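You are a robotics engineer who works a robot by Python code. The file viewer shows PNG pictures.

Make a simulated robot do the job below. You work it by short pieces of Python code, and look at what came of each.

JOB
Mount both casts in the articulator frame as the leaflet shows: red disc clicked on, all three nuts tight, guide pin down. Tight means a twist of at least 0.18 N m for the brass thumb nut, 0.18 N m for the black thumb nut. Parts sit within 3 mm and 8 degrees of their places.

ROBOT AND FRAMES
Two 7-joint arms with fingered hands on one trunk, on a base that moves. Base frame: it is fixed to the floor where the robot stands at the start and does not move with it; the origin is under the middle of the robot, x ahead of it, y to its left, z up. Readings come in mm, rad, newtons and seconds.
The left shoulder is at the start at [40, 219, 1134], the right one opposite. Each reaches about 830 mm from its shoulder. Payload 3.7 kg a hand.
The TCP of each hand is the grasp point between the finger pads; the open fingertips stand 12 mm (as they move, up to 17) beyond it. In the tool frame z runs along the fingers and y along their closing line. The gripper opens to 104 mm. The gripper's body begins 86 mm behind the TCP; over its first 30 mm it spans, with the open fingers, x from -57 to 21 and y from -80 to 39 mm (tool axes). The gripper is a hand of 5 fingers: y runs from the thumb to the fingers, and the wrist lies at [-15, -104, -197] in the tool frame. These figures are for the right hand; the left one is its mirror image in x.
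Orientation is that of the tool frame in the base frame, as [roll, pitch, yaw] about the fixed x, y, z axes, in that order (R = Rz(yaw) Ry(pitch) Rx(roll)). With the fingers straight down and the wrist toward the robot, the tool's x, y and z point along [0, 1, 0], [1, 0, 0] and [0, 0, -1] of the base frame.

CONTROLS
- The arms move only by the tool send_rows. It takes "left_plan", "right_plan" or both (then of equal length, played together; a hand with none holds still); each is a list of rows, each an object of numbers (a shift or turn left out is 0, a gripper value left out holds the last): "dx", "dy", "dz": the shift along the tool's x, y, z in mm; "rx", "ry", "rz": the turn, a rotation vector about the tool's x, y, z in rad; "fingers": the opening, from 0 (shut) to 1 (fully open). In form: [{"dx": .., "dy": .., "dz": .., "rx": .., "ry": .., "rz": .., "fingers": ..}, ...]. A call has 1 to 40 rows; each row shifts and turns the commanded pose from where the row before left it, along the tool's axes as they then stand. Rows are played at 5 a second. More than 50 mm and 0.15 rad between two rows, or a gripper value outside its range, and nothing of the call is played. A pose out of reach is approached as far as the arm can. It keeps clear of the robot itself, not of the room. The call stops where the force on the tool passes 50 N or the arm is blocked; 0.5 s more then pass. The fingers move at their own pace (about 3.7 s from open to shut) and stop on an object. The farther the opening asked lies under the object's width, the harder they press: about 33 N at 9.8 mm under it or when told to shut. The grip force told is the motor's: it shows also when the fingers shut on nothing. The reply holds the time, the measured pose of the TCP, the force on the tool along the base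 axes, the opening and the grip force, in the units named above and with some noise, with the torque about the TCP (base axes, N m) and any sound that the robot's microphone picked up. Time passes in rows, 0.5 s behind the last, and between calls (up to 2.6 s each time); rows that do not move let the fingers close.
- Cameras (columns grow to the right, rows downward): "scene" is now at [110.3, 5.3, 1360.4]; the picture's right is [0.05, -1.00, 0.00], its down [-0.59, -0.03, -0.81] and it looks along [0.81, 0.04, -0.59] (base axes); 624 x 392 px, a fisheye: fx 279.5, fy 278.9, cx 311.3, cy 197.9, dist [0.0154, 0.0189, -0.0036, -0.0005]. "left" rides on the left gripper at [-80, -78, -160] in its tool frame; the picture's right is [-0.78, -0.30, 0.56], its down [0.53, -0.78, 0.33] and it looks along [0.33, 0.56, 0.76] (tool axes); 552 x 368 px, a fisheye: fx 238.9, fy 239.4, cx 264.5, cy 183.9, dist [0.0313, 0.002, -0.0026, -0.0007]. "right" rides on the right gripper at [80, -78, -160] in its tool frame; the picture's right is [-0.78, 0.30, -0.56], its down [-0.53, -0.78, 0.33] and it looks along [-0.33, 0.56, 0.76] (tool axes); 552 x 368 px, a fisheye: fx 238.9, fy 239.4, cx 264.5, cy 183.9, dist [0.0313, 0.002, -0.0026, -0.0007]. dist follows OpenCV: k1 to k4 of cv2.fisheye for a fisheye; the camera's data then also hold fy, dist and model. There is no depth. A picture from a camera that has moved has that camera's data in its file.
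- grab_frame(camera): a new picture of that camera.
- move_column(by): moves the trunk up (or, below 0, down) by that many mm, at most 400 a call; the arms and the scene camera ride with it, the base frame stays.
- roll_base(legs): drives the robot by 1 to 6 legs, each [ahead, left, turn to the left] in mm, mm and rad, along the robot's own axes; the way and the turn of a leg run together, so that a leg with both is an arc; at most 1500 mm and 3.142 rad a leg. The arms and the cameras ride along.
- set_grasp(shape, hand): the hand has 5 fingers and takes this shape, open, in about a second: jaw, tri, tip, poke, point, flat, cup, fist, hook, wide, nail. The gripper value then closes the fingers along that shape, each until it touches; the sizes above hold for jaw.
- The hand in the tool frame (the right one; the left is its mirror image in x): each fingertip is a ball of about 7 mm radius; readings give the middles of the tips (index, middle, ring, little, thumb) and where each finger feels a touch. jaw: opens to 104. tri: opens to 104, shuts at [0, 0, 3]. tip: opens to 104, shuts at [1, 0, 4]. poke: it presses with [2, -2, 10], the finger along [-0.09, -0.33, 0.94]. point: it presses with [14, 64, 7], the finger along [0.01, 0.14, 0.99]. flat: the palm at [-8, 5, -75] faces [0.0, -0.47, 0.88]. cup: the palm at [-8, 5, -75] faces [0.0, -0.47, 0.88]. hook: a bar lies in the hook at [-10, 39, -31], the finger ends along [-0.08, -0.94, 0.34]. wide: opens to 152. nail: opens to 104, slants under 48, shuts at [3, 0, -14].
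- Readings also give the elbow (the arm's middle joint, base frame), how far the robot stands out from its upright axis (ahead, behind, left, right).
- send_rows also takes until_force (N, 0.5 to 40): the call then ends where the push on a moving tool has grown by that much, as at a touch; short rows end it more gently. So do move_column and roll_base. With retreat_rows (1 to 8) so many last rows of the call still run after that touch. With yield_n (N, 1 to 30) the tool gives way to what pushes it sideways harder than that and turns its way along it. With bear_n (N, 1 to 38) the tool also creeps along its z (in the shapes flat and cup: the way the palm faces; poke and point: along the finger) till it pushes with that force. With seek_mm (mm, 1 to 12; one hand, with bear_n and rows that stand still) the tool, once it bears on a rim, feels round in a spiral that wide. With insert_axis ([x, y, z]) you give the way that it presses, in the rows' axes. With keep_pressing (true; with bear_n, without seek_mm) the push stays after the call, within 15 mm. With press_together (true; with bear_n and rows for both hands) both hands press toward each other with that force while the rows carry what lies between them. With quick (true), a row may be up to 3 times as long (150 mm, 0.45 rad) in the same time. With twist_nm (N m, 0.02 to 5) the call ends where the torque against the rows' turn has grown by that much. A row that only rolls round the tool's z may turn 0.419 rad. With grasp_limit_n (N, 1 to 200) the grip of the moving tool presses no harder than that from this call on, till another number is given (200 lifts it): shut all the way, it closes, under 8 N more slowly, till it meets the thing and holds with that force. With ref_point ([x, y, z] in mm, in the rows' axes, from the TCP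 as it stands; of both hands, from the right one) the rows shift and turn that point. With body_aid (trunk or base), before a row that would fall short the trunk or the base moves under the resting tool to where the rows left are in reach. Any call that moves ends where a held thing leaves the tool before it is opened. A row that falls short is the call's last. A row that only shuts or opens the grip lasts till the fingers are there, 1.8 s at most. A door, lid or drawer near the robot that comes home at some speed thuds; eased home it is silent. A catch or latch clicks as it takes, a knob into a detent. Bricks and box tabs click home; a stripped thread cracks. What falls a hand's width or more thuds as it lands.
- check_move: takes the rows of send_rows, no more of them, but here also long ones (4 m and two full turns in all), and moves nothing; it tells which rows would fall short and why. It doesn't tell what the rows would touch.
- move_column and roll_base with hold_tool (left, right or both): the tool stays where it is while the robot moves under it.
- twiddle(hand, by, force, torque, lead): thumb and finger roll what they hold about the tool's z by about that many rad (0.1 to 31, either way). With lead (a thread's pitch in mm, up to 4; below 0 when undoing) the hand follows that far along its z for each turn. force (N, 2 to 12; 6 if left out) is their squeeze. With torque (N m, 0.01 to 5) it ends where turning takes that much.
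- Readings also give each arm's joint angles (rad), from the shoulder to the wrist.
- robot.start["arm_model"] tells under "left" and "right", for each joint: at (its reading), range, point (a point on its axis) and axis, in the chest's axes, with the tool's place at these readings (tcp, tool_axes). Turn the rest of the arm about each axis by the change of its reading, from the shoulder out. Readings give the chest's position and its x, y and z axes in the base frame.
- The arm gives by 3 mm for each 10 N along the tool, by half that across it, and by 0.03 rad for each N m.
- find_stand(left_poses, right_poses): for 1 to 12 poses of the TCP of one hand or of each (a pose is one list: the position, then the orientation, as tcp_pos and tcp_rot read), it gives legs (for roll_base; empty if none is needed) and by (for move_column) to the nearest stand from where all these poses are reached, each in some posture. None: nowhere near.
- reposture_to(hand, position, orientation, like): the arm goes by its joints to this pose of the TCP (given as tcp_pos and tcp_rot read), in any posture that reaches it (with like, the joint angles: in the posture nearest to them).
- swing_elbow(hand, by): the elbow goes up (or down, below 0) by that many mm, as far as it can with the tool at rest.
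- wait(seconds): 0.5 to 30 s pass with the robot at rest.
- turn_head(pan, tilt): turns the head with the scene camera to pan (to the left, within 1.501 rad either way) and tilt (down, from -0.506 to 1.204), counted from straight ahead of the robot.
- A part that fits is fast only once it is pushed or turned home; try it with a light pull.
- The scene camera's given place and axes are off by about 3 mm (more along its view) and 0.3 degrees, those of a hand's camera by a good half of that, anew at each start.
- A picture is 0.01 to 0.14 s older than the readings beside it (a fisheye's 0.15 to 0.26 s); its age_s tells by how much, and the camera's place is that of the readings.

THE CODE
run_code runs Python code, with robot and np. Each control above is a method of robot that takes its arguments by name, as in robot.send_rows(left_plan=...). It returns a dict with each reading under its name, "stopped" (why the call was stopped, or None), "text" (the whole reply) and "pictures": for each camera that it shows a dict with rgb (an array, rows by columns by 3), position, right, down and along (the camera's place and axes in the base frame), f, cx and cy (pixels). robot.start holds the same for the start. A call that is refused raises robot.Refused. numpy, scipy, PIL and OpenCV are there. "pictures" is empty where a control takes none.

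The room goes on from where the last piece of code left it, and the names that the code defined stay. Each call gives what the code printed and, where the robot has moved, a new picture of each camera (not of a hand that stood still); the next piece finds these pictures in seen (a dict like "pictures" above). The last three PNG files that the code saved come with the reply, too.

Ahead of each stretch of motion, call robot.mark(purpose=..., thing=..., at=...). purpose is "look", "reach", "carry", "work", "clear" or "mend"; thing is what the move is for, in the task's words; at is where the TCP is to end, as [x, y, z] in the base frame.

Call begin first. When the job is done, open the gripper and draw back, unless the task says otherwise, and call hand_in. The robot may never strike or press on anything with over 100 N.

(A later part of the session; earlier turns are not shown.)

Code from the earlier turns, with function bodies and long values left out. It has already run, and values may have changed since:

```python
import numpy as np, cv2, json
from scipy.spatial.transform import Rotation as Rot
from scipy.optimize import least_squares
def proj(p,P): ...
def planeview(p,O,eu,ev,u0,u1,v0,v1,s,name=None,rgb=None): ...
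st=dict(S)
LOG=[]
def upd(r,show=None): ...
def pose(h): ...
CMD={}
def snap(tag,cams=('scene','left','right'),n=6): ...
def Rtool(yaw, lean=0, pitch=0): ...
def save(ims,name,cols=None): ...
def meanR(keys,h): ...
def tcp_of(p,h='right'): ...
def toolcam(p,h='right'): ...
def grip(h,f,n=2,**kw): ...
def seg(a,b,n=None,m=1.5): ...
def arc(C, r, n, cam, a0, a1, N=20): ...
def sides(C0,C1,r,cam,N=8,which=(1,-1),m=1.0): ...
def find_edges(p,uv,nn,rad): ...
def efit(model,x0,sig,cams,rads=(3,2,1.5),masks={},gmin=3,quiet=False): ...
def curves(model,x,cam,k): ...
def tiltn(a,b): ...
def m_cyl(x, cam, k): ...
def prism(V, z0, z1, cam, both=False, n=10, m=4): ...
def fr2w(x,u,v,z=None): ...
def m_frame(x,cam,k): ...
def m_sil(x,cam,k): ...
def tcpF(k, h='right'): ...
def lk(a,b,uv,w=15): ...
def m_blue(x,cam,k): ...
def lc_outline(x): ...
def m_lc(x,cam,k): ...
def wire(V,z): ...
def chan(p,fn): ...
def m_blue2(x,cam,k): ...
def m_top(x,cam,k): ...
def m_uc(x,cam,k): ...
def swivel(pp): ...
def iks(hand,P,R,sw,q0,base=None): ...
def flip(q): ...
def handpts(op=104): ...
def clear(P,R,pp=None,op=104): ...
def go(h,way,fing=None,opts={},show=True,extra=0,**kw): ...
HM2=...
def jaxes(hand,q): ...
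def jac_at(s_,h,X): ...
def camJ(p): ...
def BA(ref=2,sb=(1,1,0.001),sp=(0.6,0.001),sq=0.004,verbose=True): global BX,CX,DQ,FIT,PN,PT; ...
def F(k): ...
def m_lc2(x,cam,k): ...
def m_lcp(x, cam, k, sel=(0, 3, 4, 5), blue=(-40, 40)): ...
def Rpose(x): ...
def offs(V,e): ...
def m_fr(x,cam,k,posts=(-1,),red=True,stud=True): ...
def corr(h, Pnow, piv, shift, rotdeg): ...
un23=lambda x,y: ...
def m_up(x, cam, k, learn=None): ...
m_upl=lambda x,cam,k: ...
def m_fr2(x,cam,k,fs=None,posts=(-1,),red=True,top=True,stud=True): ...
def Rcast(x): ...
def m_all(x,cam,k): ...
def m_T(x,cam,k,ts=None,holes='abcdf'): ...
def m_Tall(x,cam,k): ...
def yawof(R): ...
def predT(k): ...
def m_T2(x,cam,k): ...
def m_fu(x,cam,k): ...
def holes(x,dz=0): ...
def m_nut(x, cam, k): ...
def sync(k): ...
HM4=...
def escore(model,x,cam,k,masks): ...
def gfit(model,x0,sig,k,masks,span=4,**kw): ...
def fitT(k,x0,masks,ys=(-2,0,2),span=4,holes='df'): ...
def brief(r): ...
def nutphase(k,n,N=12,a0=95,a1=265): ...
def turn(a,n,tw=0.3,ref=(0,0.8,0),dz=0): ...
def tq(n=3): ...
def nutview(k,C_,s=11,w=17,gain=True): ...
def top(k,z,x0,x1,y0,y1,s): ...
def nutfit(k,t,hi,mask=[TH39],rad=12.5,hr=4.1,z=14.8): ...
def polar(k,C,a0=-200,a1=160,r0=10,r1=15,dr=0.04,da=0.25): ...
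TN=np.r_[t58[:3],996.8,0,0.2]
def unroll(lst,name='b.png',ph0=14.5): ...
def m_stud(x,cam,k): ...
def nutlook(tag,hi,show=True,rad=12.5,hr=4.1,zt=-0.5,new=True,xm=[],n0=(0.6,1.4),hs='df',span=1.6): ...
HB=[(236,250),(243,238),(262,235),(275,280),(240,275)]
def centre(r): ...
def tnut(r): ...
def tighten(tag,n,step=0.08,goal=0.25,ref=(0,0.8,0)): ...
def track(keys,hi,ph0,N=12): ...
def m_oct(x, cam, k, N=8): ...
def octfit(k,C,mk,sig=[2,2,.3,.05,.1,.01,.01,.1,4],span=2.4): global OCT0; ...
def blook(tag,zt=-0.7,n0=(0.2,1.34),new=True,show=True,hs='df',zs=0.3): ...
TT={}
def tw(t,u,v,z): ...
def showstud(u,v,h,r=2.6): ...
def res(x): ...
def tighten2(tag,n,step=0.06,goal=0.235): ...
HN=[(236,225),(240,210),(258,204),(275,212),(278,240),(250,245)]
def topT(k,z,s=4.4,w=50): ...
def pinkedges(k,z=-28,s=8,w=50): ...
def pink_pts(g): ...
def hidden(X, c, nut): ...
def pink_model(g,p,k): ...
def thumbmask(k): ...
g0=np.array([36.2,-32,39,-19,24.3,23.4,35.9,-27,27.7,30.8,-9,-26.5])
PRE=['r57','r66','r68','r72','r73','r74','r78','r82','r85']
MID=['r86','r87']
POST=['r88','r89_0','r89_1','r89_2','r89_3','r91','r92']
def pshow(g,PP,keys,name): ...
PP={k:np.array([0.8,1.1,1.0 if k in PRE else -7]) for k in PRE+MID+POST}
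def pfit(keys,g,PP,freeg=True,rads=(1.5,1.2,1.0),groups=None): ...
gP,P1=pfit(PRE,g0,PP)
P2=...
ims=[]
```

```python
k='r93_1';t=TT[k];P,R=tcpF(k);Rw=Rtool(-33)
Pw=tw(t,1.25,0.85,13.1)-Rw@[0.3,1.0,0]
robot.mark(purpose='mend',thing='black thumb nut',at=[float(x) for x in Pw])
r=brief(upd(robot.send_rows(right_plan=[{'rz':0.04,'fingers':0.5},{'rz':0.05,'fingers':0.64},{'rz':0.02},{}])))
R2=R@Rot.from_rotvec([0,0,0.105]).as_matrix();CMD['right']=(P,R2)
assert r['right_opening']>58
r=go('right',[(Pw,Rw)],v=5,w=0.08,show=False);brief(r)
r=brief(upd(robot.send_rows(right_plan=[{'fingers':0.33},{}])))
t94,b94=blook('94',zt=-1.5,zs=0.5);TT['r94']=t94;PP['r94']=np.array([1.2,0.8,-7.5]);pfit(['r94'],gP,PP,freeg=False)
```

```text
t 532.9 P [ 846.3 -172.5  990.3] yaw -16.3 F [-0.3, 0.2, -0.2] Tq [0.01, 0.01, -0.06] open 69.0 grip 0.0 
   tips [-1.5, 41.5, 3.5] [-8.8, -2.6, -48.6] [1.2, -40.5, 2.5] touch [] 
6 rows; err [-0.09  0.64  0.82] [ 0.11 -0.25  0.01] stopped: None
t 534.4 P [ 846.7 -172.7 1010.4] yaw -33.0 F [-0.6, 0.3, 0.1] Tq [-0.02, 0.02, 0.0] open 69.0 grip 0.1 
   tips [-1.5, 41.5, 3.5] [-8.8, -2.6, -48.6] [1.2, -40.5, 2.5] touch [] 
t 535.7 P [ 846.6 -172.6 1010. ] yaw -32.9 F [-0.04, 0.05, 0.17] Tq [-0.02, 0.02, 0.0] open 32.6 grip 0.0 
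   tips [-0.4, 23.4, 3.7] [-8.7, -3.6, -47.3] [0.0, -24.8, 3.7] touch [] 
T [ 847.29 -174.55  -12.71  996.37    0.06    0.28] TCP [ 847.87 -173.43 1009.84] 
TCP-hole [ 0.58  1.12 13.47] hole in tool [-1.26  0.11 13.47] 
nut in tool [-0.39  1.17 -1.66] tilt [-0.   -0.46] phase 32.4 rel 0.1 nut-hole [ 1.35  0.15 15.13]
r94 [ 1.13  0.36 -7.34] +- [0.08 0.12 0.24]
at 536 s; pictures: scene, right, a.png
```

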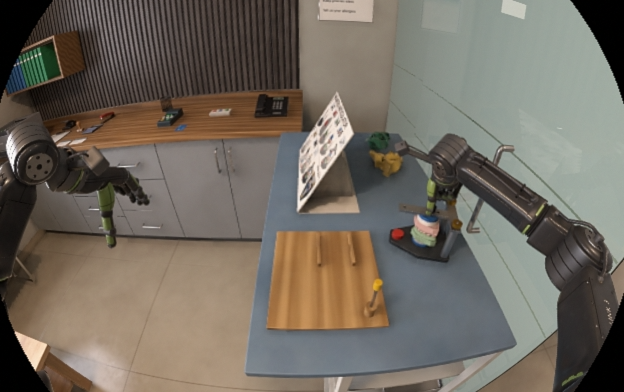

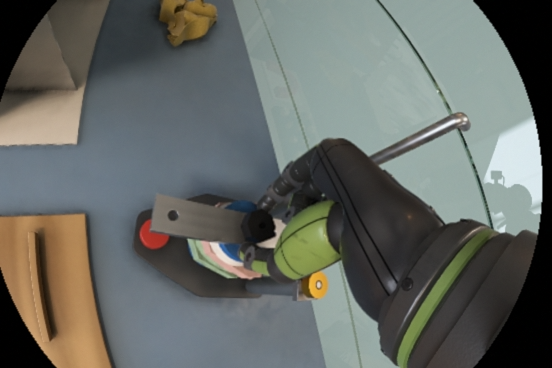

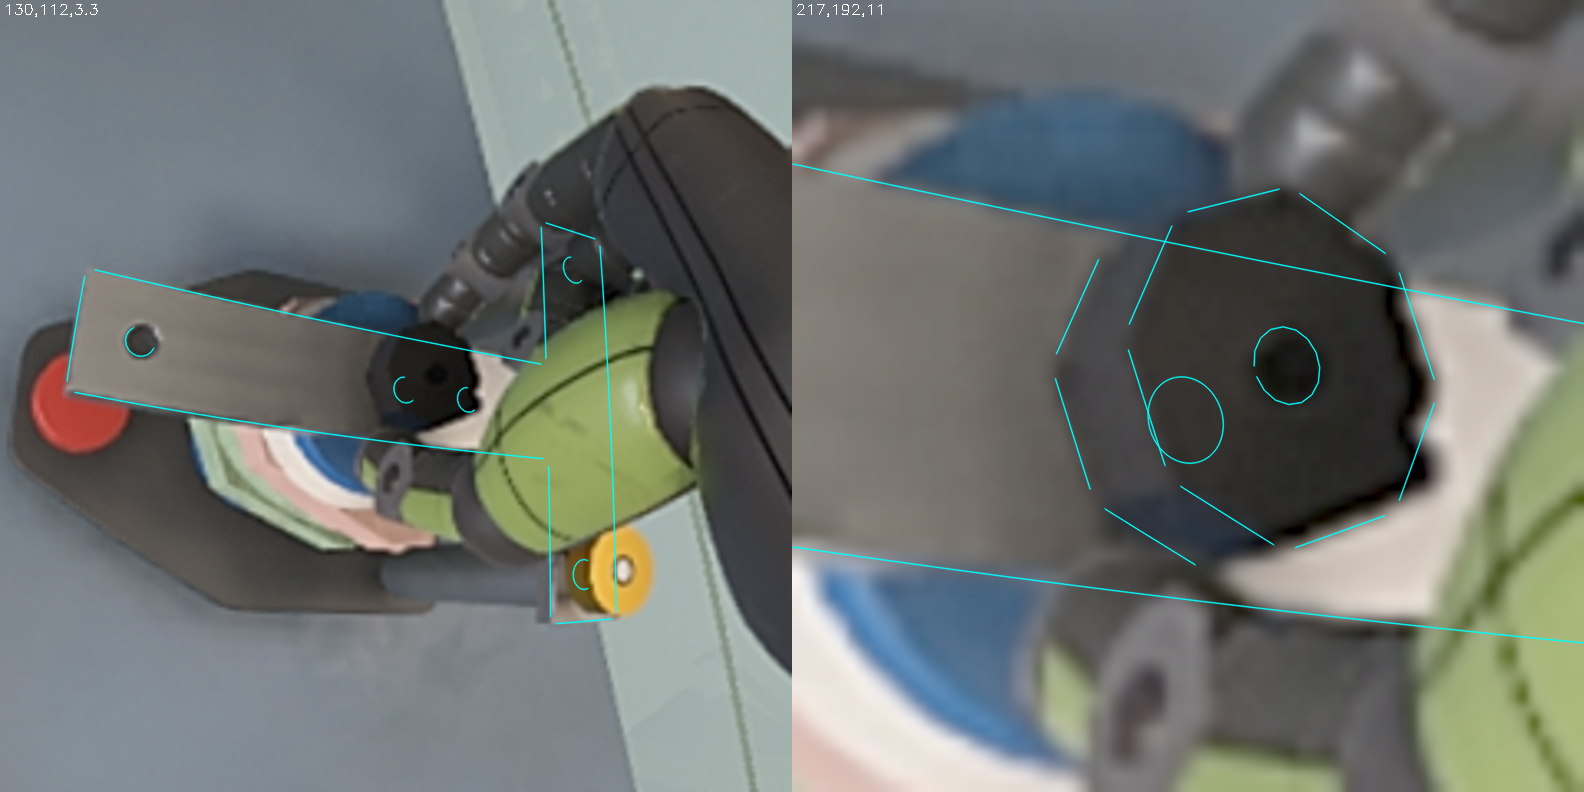

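```python
def step(tag,rz,n=2,**kw):
    row={'rz':rz/n,**{a:b/n for a,b in kw.items()}}
    r=upd(robot.send_rows(right_plan=[row]*n+[{},{}],twist_nm=0.33))
    P,R=pose('right');Ft=R.T@np.array(r.get('right_mean force',r['right_wrist_force']));T=r['right_torque'][2];snap(tag,('right',),n=4);ft=r['right_fingertips']
    print(tag,'yaw',round(np.degrees(r['right_tcp_rot'][2])-90,1),'Tz',T,'Ftool',Ft,'grip',r['right_grasp_force'],'tips',ft[0],ft[4],r['stopped'] or '',r.get('heard',''))
    bad=bool(r['stopped']) or np.hypot(*Ft[:2])>5 or abs(ft[0][0])>4.5 or abs(ft[4][0])>4.5 or ft[4][2]<0.2
    return T,bad
def castpose(k,p0=None):
    TT[k]=fitT(k,TN,[HM4,HB,HN],ys=(0,));best=None
    for th in(-7.5,-5.5,-3.5,-1.5,0.5,2.5):
        for u in(1.2,0,-1):
            p=np.array([u,0.6,th]);X,T,c,O,Rt=pink_model(gP,p,k);W=O+X@Rt.T;ui=proj(F(k),W).round().astype(int);ok=~hidden(X,c,True)&(thumbmask(k)[ui[:,1].clip(0,367),ui[:,0]]==0)
            s=escore(lambda x,c_,k:[(W[ok],T[ok]@Rt.T)],None,F(k),k,[])/ok.sum()
            if best is None or s>best[0]: best=(s,p)
    PP[k]=best[1];PP.update(pfit([k],gP,PP,freeg=False)[1]);print('   T',TT[k][:3])
def nutstrip(keys,name='a.png'):
    ims=[]
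    for k in keys:
        t=TT[k];Rt=Rcast(t);im=planeview(F(k),tw(t,0,0,14.5),Rt[:,0],Rt[:,1],-20,20,-20,20,10,rgb=F(k)['rgbf'].astype(np.float32));im=(np.clip(im/130,0,1)**0.6*255).astype(np.uint8).copy()
        for a in np.radians(np.arange(0,360,45)): cv2.line(im,(int(200+110*np.cos(a)),int(200-110*np.sin(a))),(int(200+130*np.cos(a)),int(200-130*np.sin(a))),(255,0,0),1)
        cv2.drawMarker(im,(200,200),(255,255,0),0,8);cv2.putText(im,k,(3,14),0,0.5,(255,255,0),1);ims.append(im)
    save(ims,name,4)
r=brief(upd(robot.send_rows(right_plan=[{'dx':-0.5,'dz':0.2},{'fingers':0.12},{},{}],grasp_limit_n=16)))
K=[]
for i in range(8):
    T,bad=step(f'95_{i}',-0.08);K.append(f'r95_{i}')
    if bad or (i>=3 and T>-0.035): break
for k in K: castpose(k)
nutstrip(K)
```

```text
t 537.6 P [ 847.  -173.  1008.4] yaw -32.9 F [0.97, -0.54, -0.16] Tq [-0.02, -0.05, 0.0] open 17.9 grip 15.9 
   tips [0.3, 15.6, 4.0] [-8.2, -2.7, -56.3] [-0.2, -19.1, 3.9] touch [[-0.1, 12.7, 3.2], [0.1, -14.6, 3.4]] 
95_0 yaw -28.8 Tz -0.07 Ftool [-0.66  2.2  -0.53] grip 16.0 tips [0.3, 15.6, 4.0] [0.3, -18.0, 2.4]  
95_1 yaw -24.1 Tz -0.12 Ftool [-1.82  0.57 -0.5 ] grip 15.8 tips [0.3, 15.6, 4.0] [1.4, -18.8, 3.3]  
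95_2 yaw -19.2 Tz 0.16 Ftool [-0.62  1.05 -0.04] grip 15.8 tips [0.3, 15.6, 4.0] [-2.4, -20.0, 2.7]  
95_3 yaw -14.5 Tz 0.09 Ftool [0.22 2.66 0.13] grip 16.0 tips [0.3, 15.6, 4.0] [-0.2, -19.7, 4.1]  
r95_0 [ 1.35  0.9  -8.15] +- [0.06 0.1  0.19]
   T [ 845.57 -174.11  -11.95]
r95_1 [ 1.01  0.65 -8.07] +- [0.05 0.09 0.19]
   T [ 846.79 -173.59  -12.38]
r95_2 [ 0.97  0.16 -7.55] +- [0.05 0.09 0.2 ]
   T [ 846.94 -174.33  -12.73]
r95_3 [ 1.07  0.5  -7.42] +- [0.05 0.09 0.2 ]
   T [ 846.58 -174.01  -12.55]
at 542 s; pictures: scene, right, a.png
```

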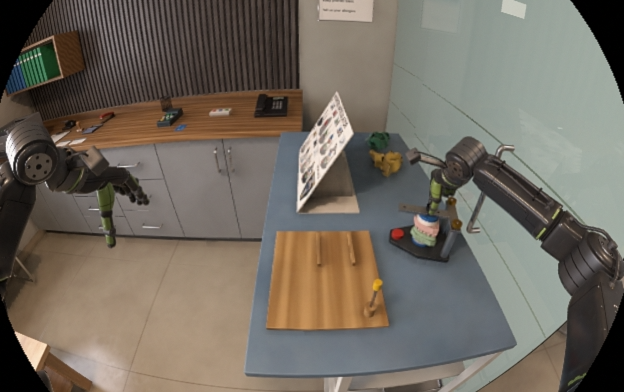

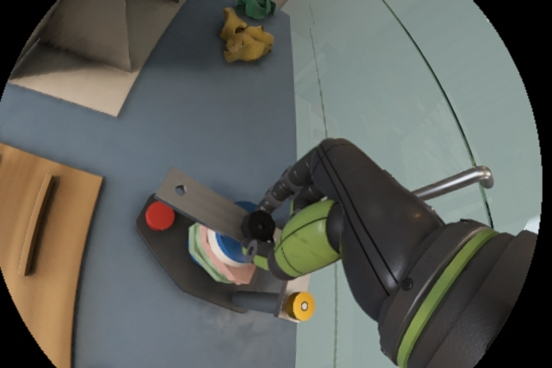

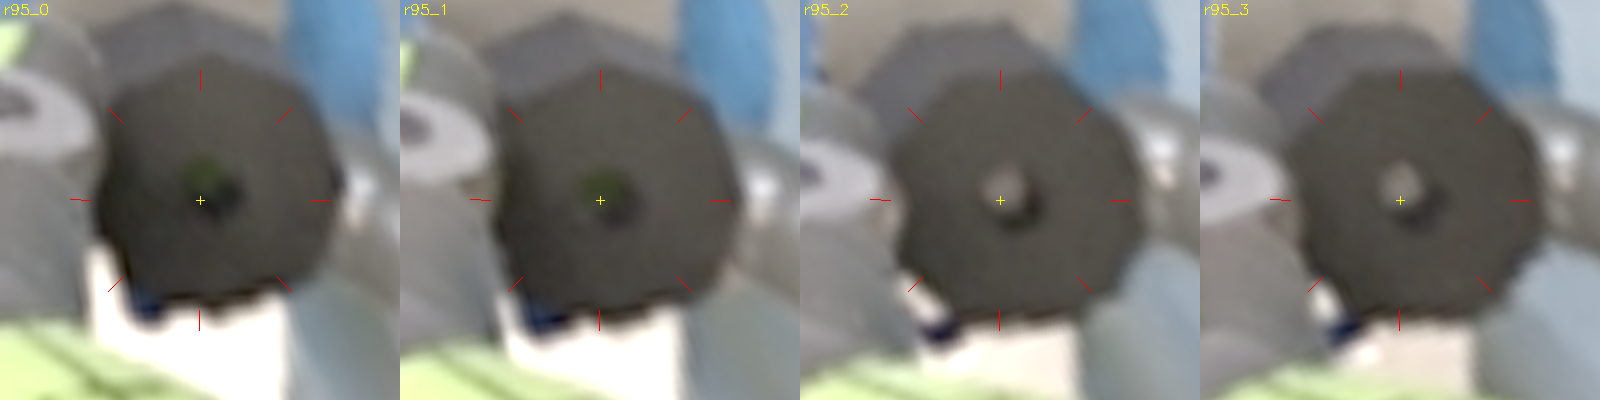

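```python
print(st['right_elbow'],[ (round(np.degrees(r['right_tcp_rot'][2])-90),r['right_elbow']) for r in LOG if 457<r['time']<458])
K=[]
for i in range(4):
    T,bad=step(f'96_{i}',-0.1,dy=0.6 if i==0 else 0);k=f'r96_{i}';K.append(k);castpose(k)
    if bad or PP[k][2]>-5.5 or st['right_elbow'][1]<-350: break
nutstrip(K);print(st['right_elbow'])
```

```text
[486.8, -308.4, 1172.9] [(0, [480.9, -320.8, 1171.9])]
96_0 yaw -8.9 Tz 0.04 Ftool [-1.07  1.31  0.15] grip 15.8 tips [0.3, 15.6, 4.0] [1.3, -19.1, 2.8]  
r96_0 [ 1.12  0.7  -7.3 ] +- [0.05 0.08 0.19]
   T [ 845.43 -173.88  -12.89]
96_1 yaw -3.6 Tz -0.02 Ftool [-1.59  0.5   0.44] grip 15.9 tips [0.3, 15.6, 4.0] [3.1, -19.8, 3.1]  
r96_1 [ 1.22  1.18 -7.88] +- [0.04 0.08 0.2 ]
   T [ 846.12 -174.05  -12.57]
96_2 yaw 2.2 Tz -0.11 Ftool [-0.66 -0.05  0.09] grip 16.0 tips [0.3, 15.6, 4.0] [3.1, -19.8, 3.1]  
r96_2 [ 1.32  1.3  -7.68] +- [0.05 0.08 0.2 ]
   T [ 845.45 -174.46  -12.39]
96_3 yaw 7.9 Tz -0.03 Ftool [ 0.15  1.09 -0.5 ] grip 15.9 tips [0.3, 15.6, 4.0] [1.3, -18.7, 2.9]  
r96_3 [ 1.36  1.4  -7.54] +- [0.05 0.08 0.19]
   T [ 846.   -173.87  -12.51]
[478.2, -321.6, 1166.5]
at 546 s; pictures: scene, right, a.png
```

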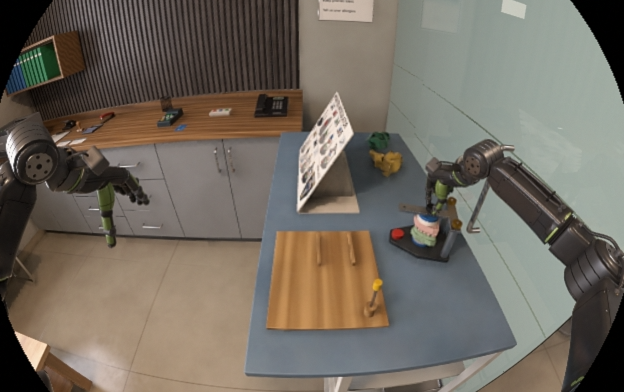

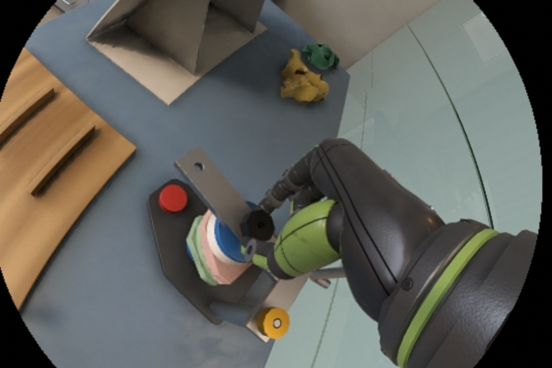

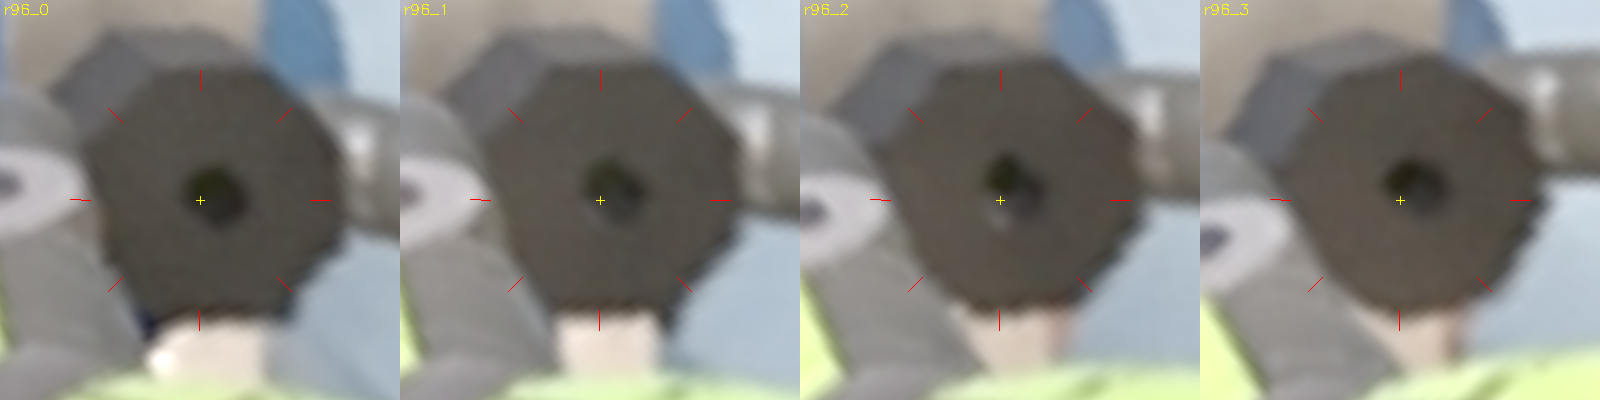

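```python
print(st["right joints allow a turn about the tool's z of"],clear(np.array([846,-173,1010.]),Rtool(40)))
K=[]
for i in range(5):
    P,R=pose('right');s_=R.T@(Rcast(TN)@np.array([-0.6,-0.3,0])) if i<3 else np.zeros(3)
    if st["right joints allow a turn about the tool's z of"][1]>-0.15: print('joint end');break
    T,bad=step(f'97_{i}',-0.1,dx=float(s_[0]),dy=float(s_[1]));k=f'r97_{i}';K.append(k);castpose(k)
    if bad or (PP[k][2]>-5.0 and i>=2) or st['right_elbow'][1]<-350: break
nutstrip(K);print(st['right_elbow'],st["right joints allow a turn about the tool's z of"])
pshow(gP,PP,K[-3:],'b.png')
```

```text
[1.745, -1.047] {'leaflet': 179, 'pin': 230, 'posts': -8, 'glass': 101, 'handle': 121, 'uc': 306, 'zmin': 998}
97_0 yaw 13.8 Tz -0.02 Ftool [0.87 2.02 0.21] grip 15.9 tips [0.3, 15.6, 4.0] [0.1, -18.9, 3.8]  
r97_0 [ 1.36  1.16 -7.84] +- [0.04 0.07 0.18]
   T [ 845.74 -173.33  -12.48]
97_1 yaw 19.5 Tz -0.04 Ftool [1.53 2.69 1.02] grip 16.3 tips [0.3, 15.6, 4.0] [0.4, -17.7, 2.4]  
r97_1 [ 1.36  1.08 -7.44] +- [0.05 0.07 0.18]
   T [ 845.31 -173.5   -12.29]
97_2 yaw 25.3 Tz -0.05 Ftool [ 0.6   3.26 -0.73] grip 16.0 tips [0.3, 17.1, 3.6] [-0.2, -17.4, 3.2]  
r97_2 [ 1.26  0.93 -6.99] +- [0.04 0.07 0.18]
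   T [ 844.94 -173.57  -12.06]
97_3 yaw 31.0 Tz -0.03 Ftool [-0.34  2.47 -0.23] grip 15.6 tips [0.3, 17.1, 3.6] [-0.2, -17.4, 3.2]  
r97_3 [ 1.17  0.95 -7.12] +- [0.05 0.07 0.19]
   T [ 845.43 -173.51  -12.31]
97_4 yaw 36.6 Tz -0.05 Ftool [0.14 2.44 0.21] grip 16.2 tips [0.3, 17.1, 3.6] [-0.2, -17.4, 3.2]  
r97_4 [ 1.19  0.8  -6.94] +- [0.05 0.07 0.18]
   T [ 845.71 -175.55  -12.33]
[482.4, -313.3, 1159.3] [2.269, -0.524]
at 551 s; pictures: scene, right, a.png, b.png
```

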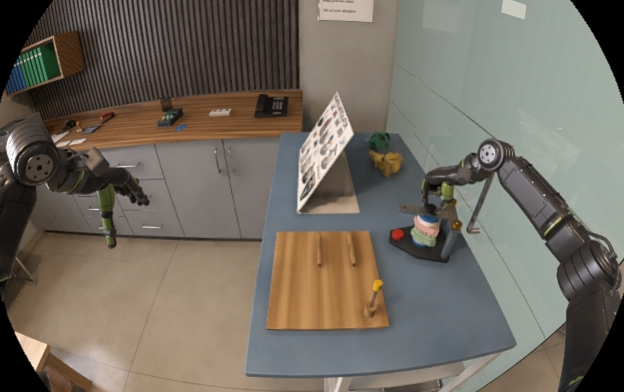

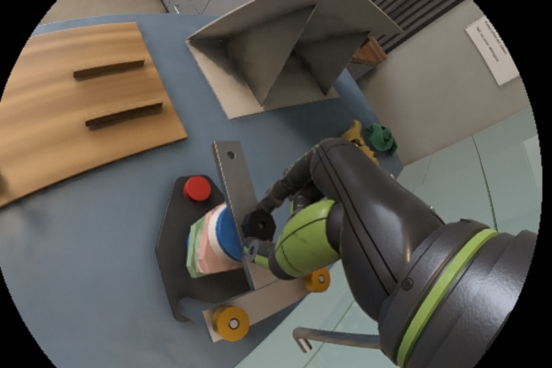

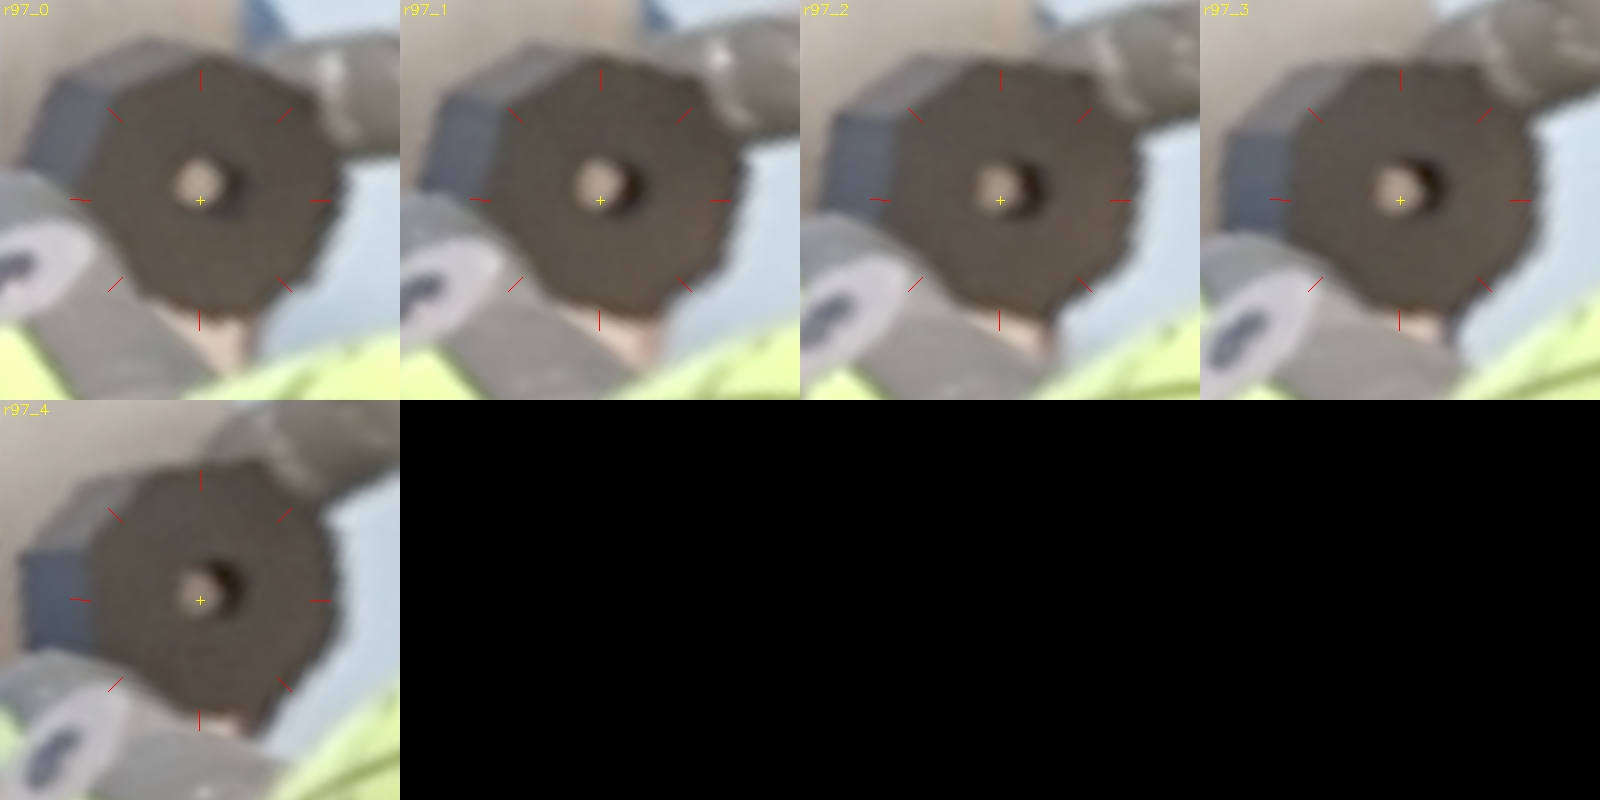

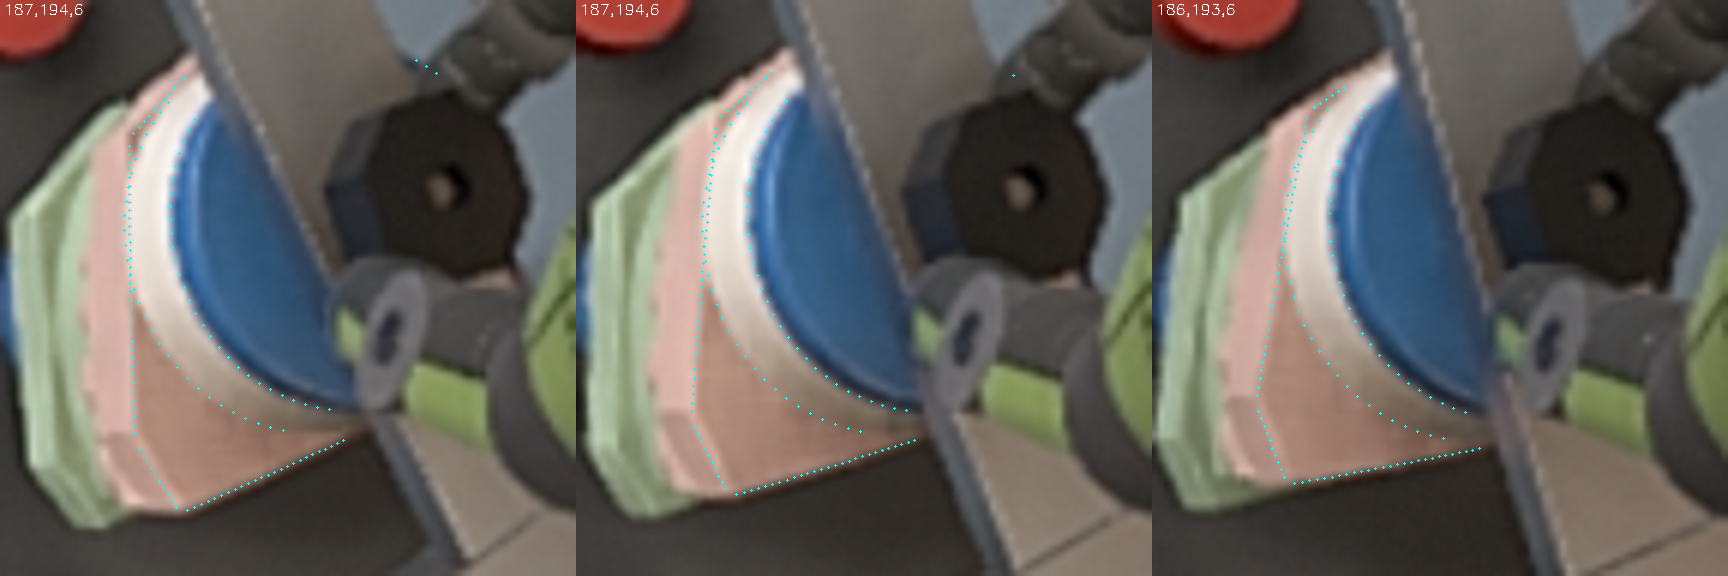

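```python
K=[]
for i in range(3):
    if st["right joints allow a turn about the tool's z of"][1]>-0.15: print('joint end');break
    T,bad=step(f'98_{i}',-0.13);k=f'r98_{i}';K.append(k);castpose(k)
    if bad or PP[k][2]>-5.0 or st['right_elbow'][1]<-350: break
nutstrip(K);print(st['right_elbow'],st["right joints allow a turn about the tool's z of"],st['right_joint angles'])
pshow(gP,PP,K[-3:],'b.png')
```

```text
98_0 yaw 44.0 Tz -0.04 Ftool [-0.74  1.25  0.33] grip 15.8 tips [0.2, 15.6, 4.1] [0.2, -17.8, 3.0]  
r98_0 [ 0.85  0.38 -5.84] +- [0.05 0.07 0.19]
   T [ 845.29 -173.32  -12.72]
98_1 yaw 51.4 Tz -0.04 Ftool [ 1.14 -0.1  -0.12] grip 15.9 tips [0.2, 15.6, 4.1] [-0.2, -18.3, 2.9]  
r98_1 [ 0.77 -0.13 -3.74] +- [0.05 0.08 0.2 ]
   T [ 845.63 -171.93  -12.53]
[499.9, -287.1, 1165.3] [2.618, -0.349] [1.415, 0.634, -1.127, 0.857, 1.691, -1.271, -0.775]
at 553 s; pictures: scene, right, a.png, b.png
```

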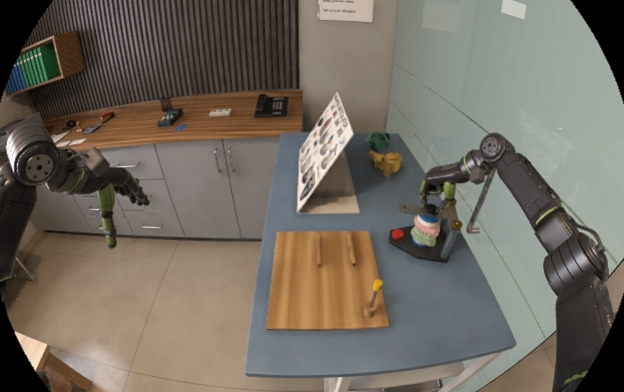

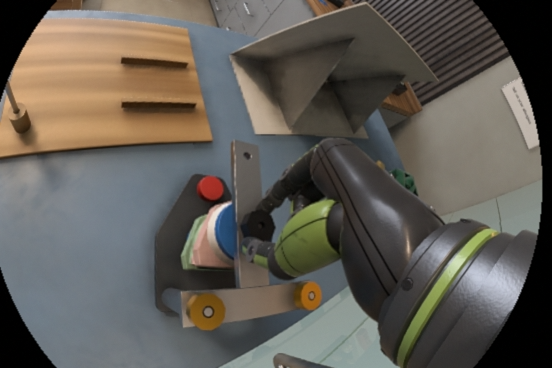

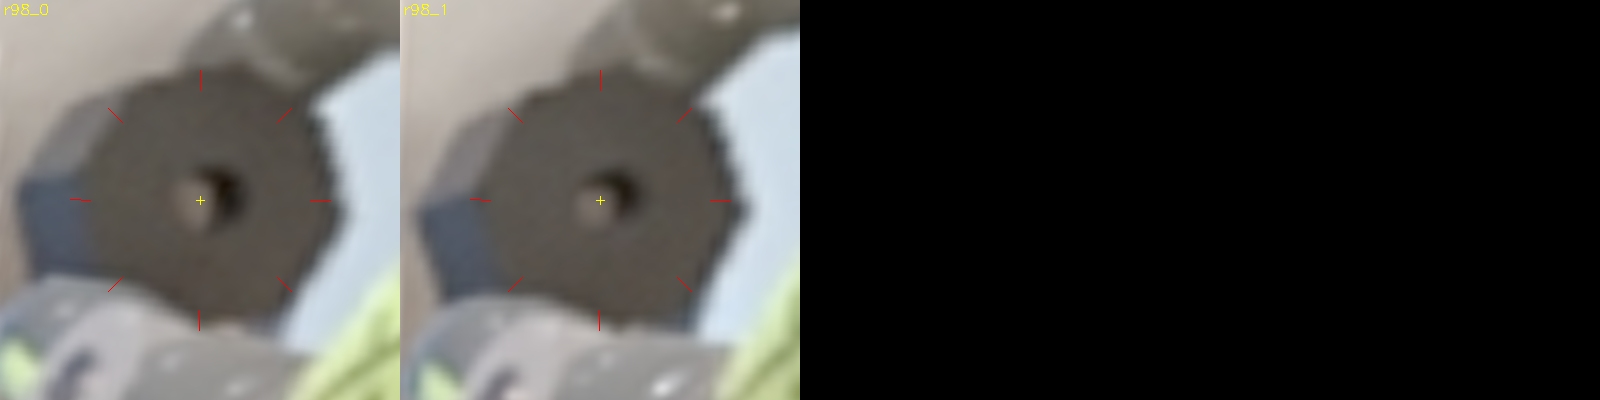

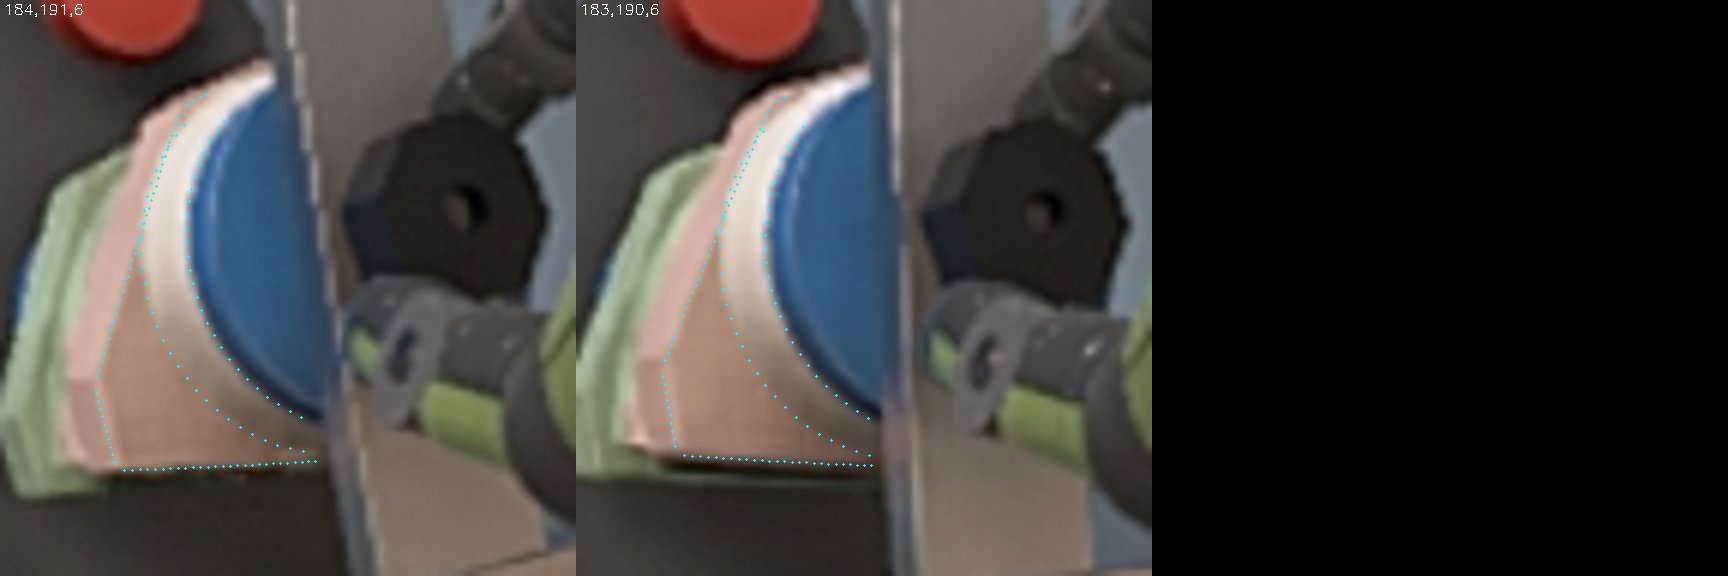

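```python
P,R=pose('right');s_=R.T@(Rcast(TN)@np.array([-1.6,0.2,0]))
T,bad=step('99',-0.05,dx=float(s_[0]),dy=float(s_[1]));castpose('r99')
nutstrip(['r98_1','r99']);pshow(gP,PP,['r98_1','r99'],'b.png')
```

```text
99 yaw 54.5 Tz -0.04 Ftool [-1.71  0.9  -0.29] grip 16.0 tips [0.2, 15.6, 4.1] [-1.0, -19.4, 2.8]  
r99 [ 0.16 -0.23 -2.03] +- [0.05 0.08 0.23]
   T [ 845.29 -173.62  -12.27]
at 554 s; pictures: scene, right, a.png, b.png
```

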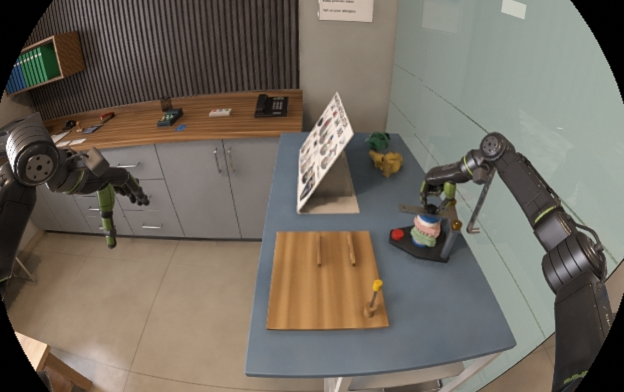

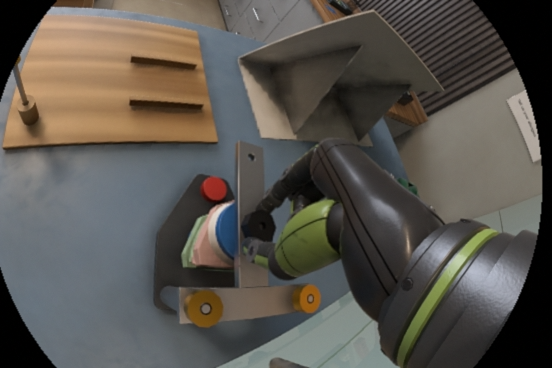

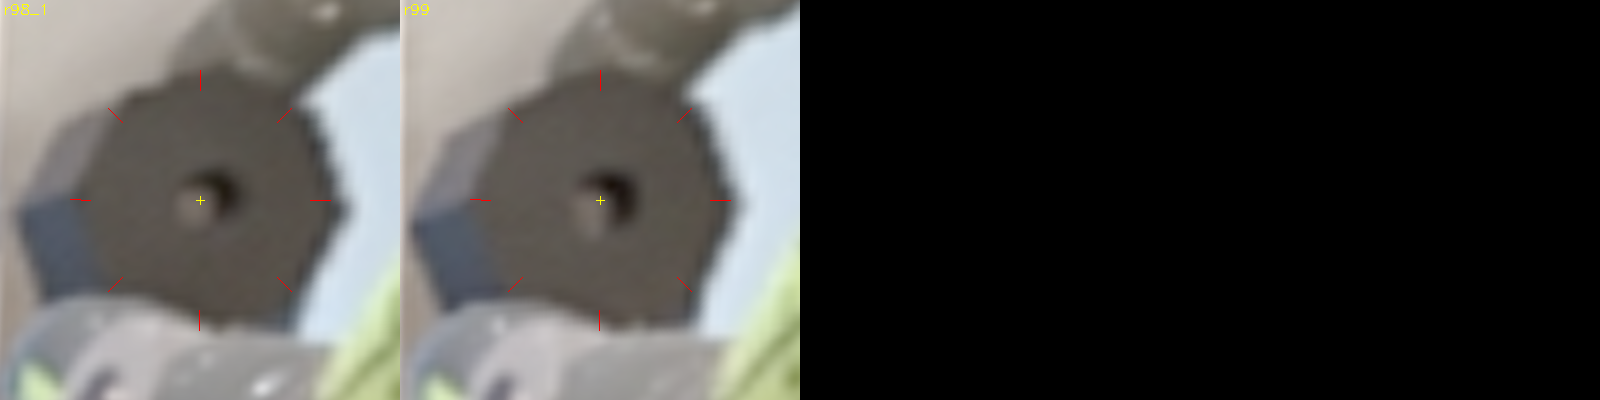

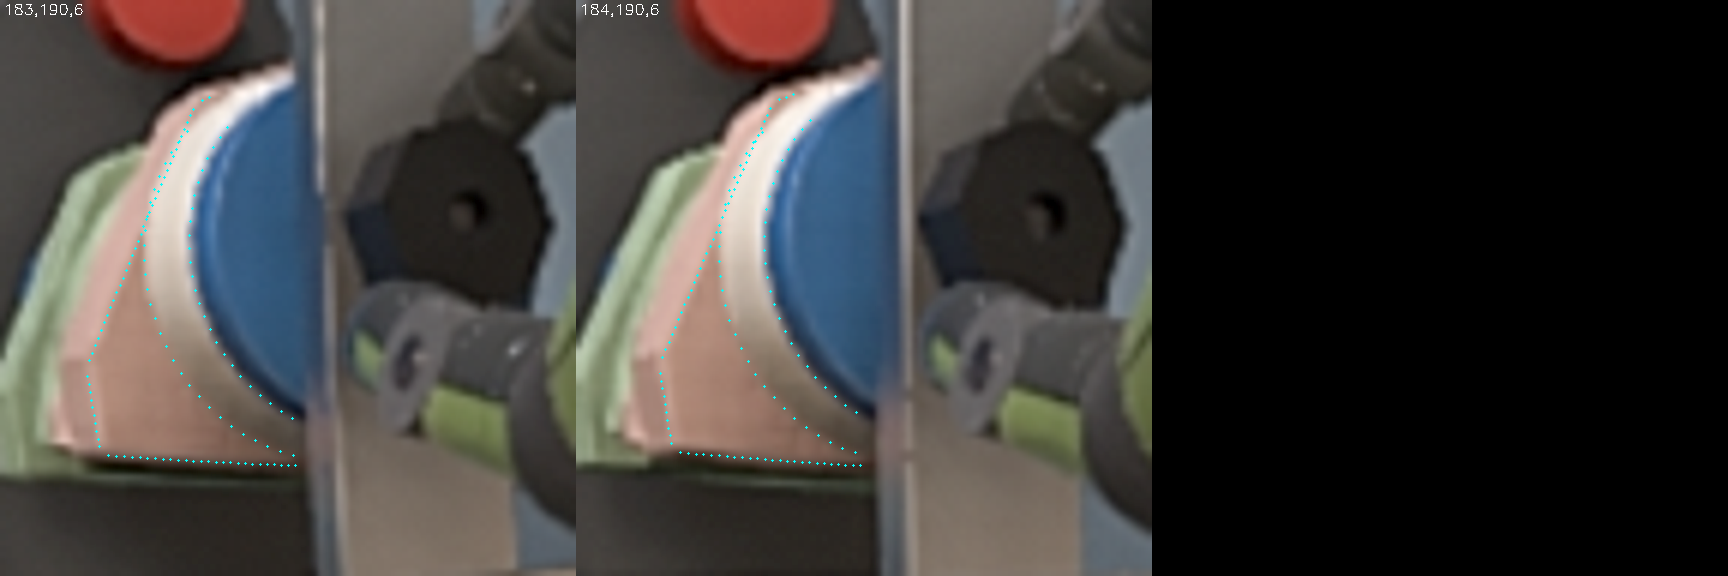

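```python
robot.mark(purpose='work',thing='black thumb nut',at=[844,-173,1009.5])
P,R=pose('right');s_=R.T@(Rcast(TN)@np.array([-0.7,0.1,0]))
T,bad=step('100',0.48,n=6,dx=float(s_[0]),dy=float(s_[1]));castpose('r100')
nutstrip(['r99','r100']);pshow(gP,PP,['r100'],'b.png')
```

```text
100 yaw 27.0 Tz 0.03 Ftool [-3.03  3.74  0.09] grip 16.1 tips [5.1, 16.0, 4.7] [-2.2, -18.4, 1.9]  
r100 [-0.25 -0.18 -2.91] +- [0.05 0.06 0.16]
   T [ 845.61 -172.79  -12.46]
at 556 s; pictures: scene, right, a.png, b.png
```

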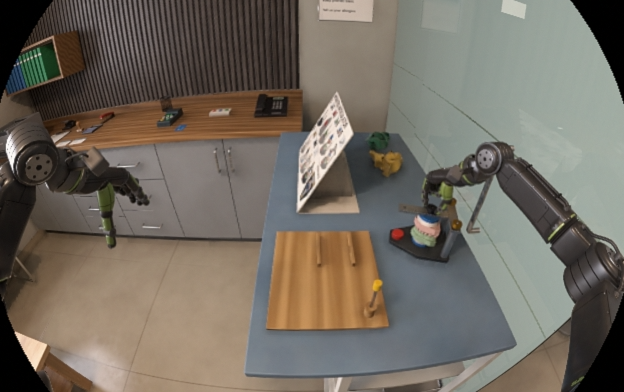

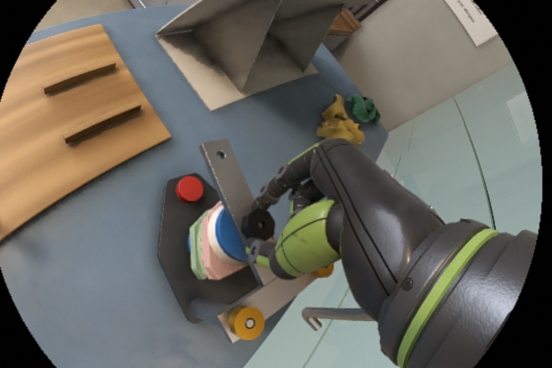

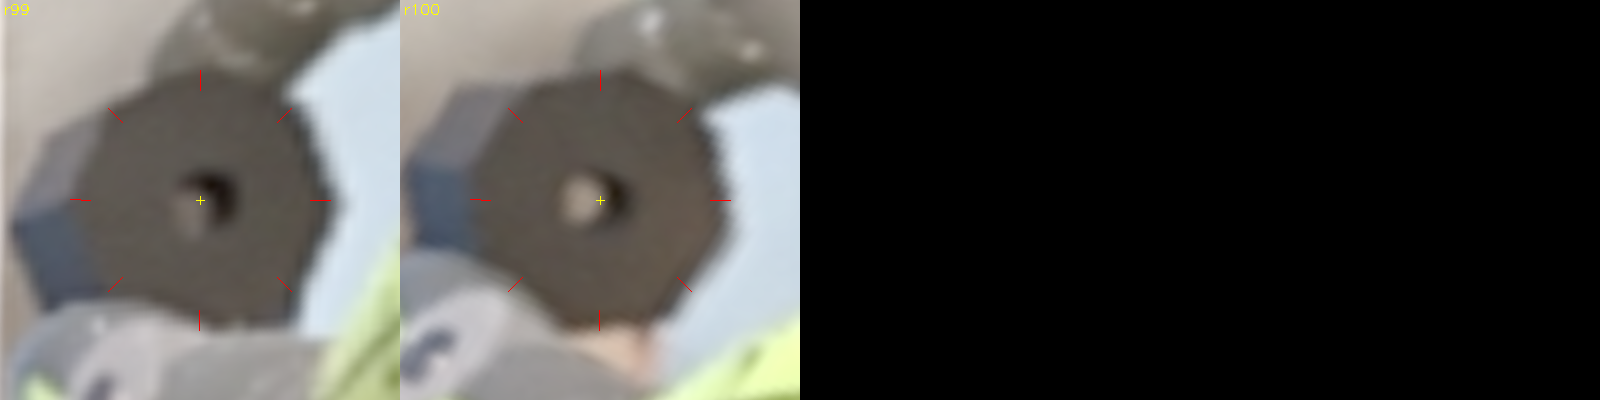

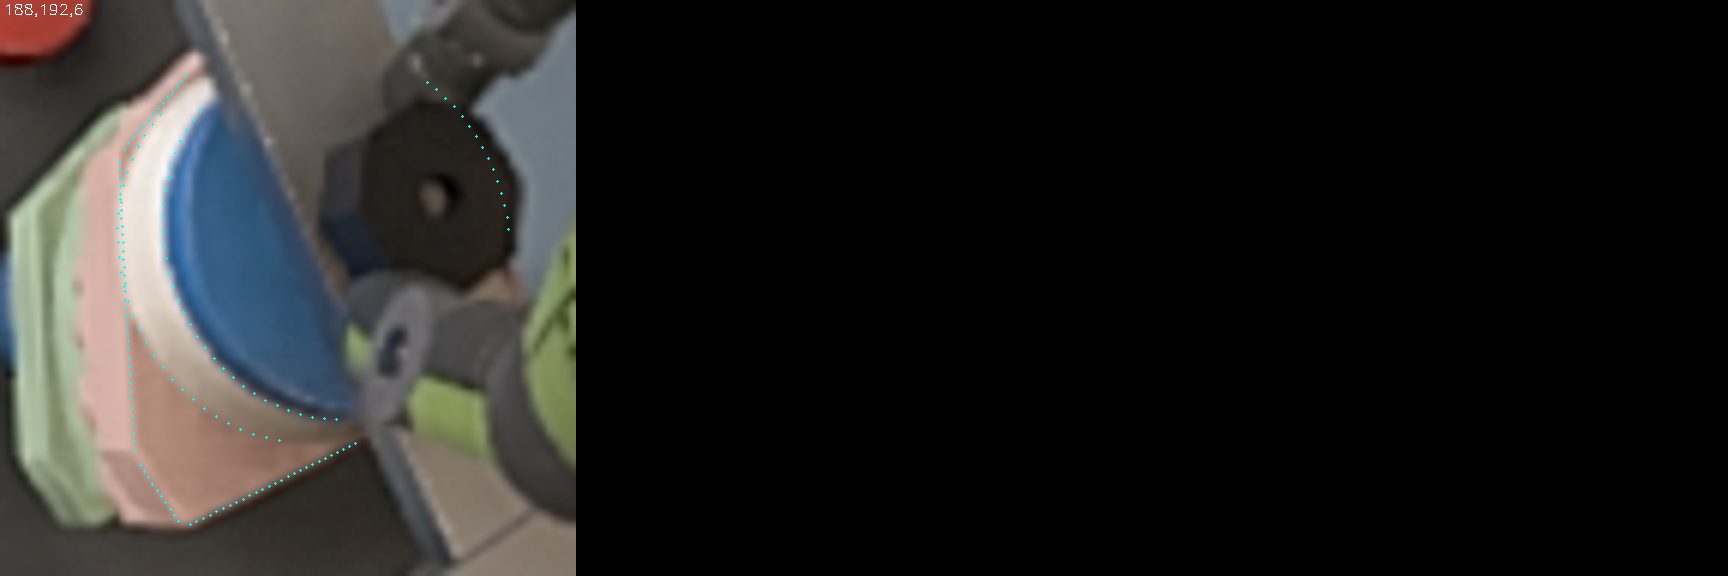

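```python
def relieve(gain=0.35,keep=1.5):
    P,R=pose('right');Fm=R.T@np.array(st['right_mean force']);n=np.hypot(*Fm[:2]);s=Fm[:2]*gain*max(0,n-keep)/max(n,1e-6);return dict(dx=float(s[0]),dy=float(s[1]))
K=[]
for i in range(3):
    T,bad=step(f'101_{i}',0.04 if i==0 else 0.15,n=2 if i==0 else 3,**relieve());k=f'r101_{i}';K.append(k);castpose(k)
    if bad or PP[k][2]<-4.5: break
nutstrip(K)
```

```text
101_0 yaw 24.5 Tz 0.07 Ftool [-4.06  2.31 -0.22] grip 16.1 tips [7.1, 15.8, 5.2] [2.2, -18.3, 3.1]  
r101_0 [-0.28 -0.27 -2.96] +- [0.05 0.06 0.16]
   T [ 844.93 -174.41  -12.5 ]
at 557 s; pictures: scene, a.png
```

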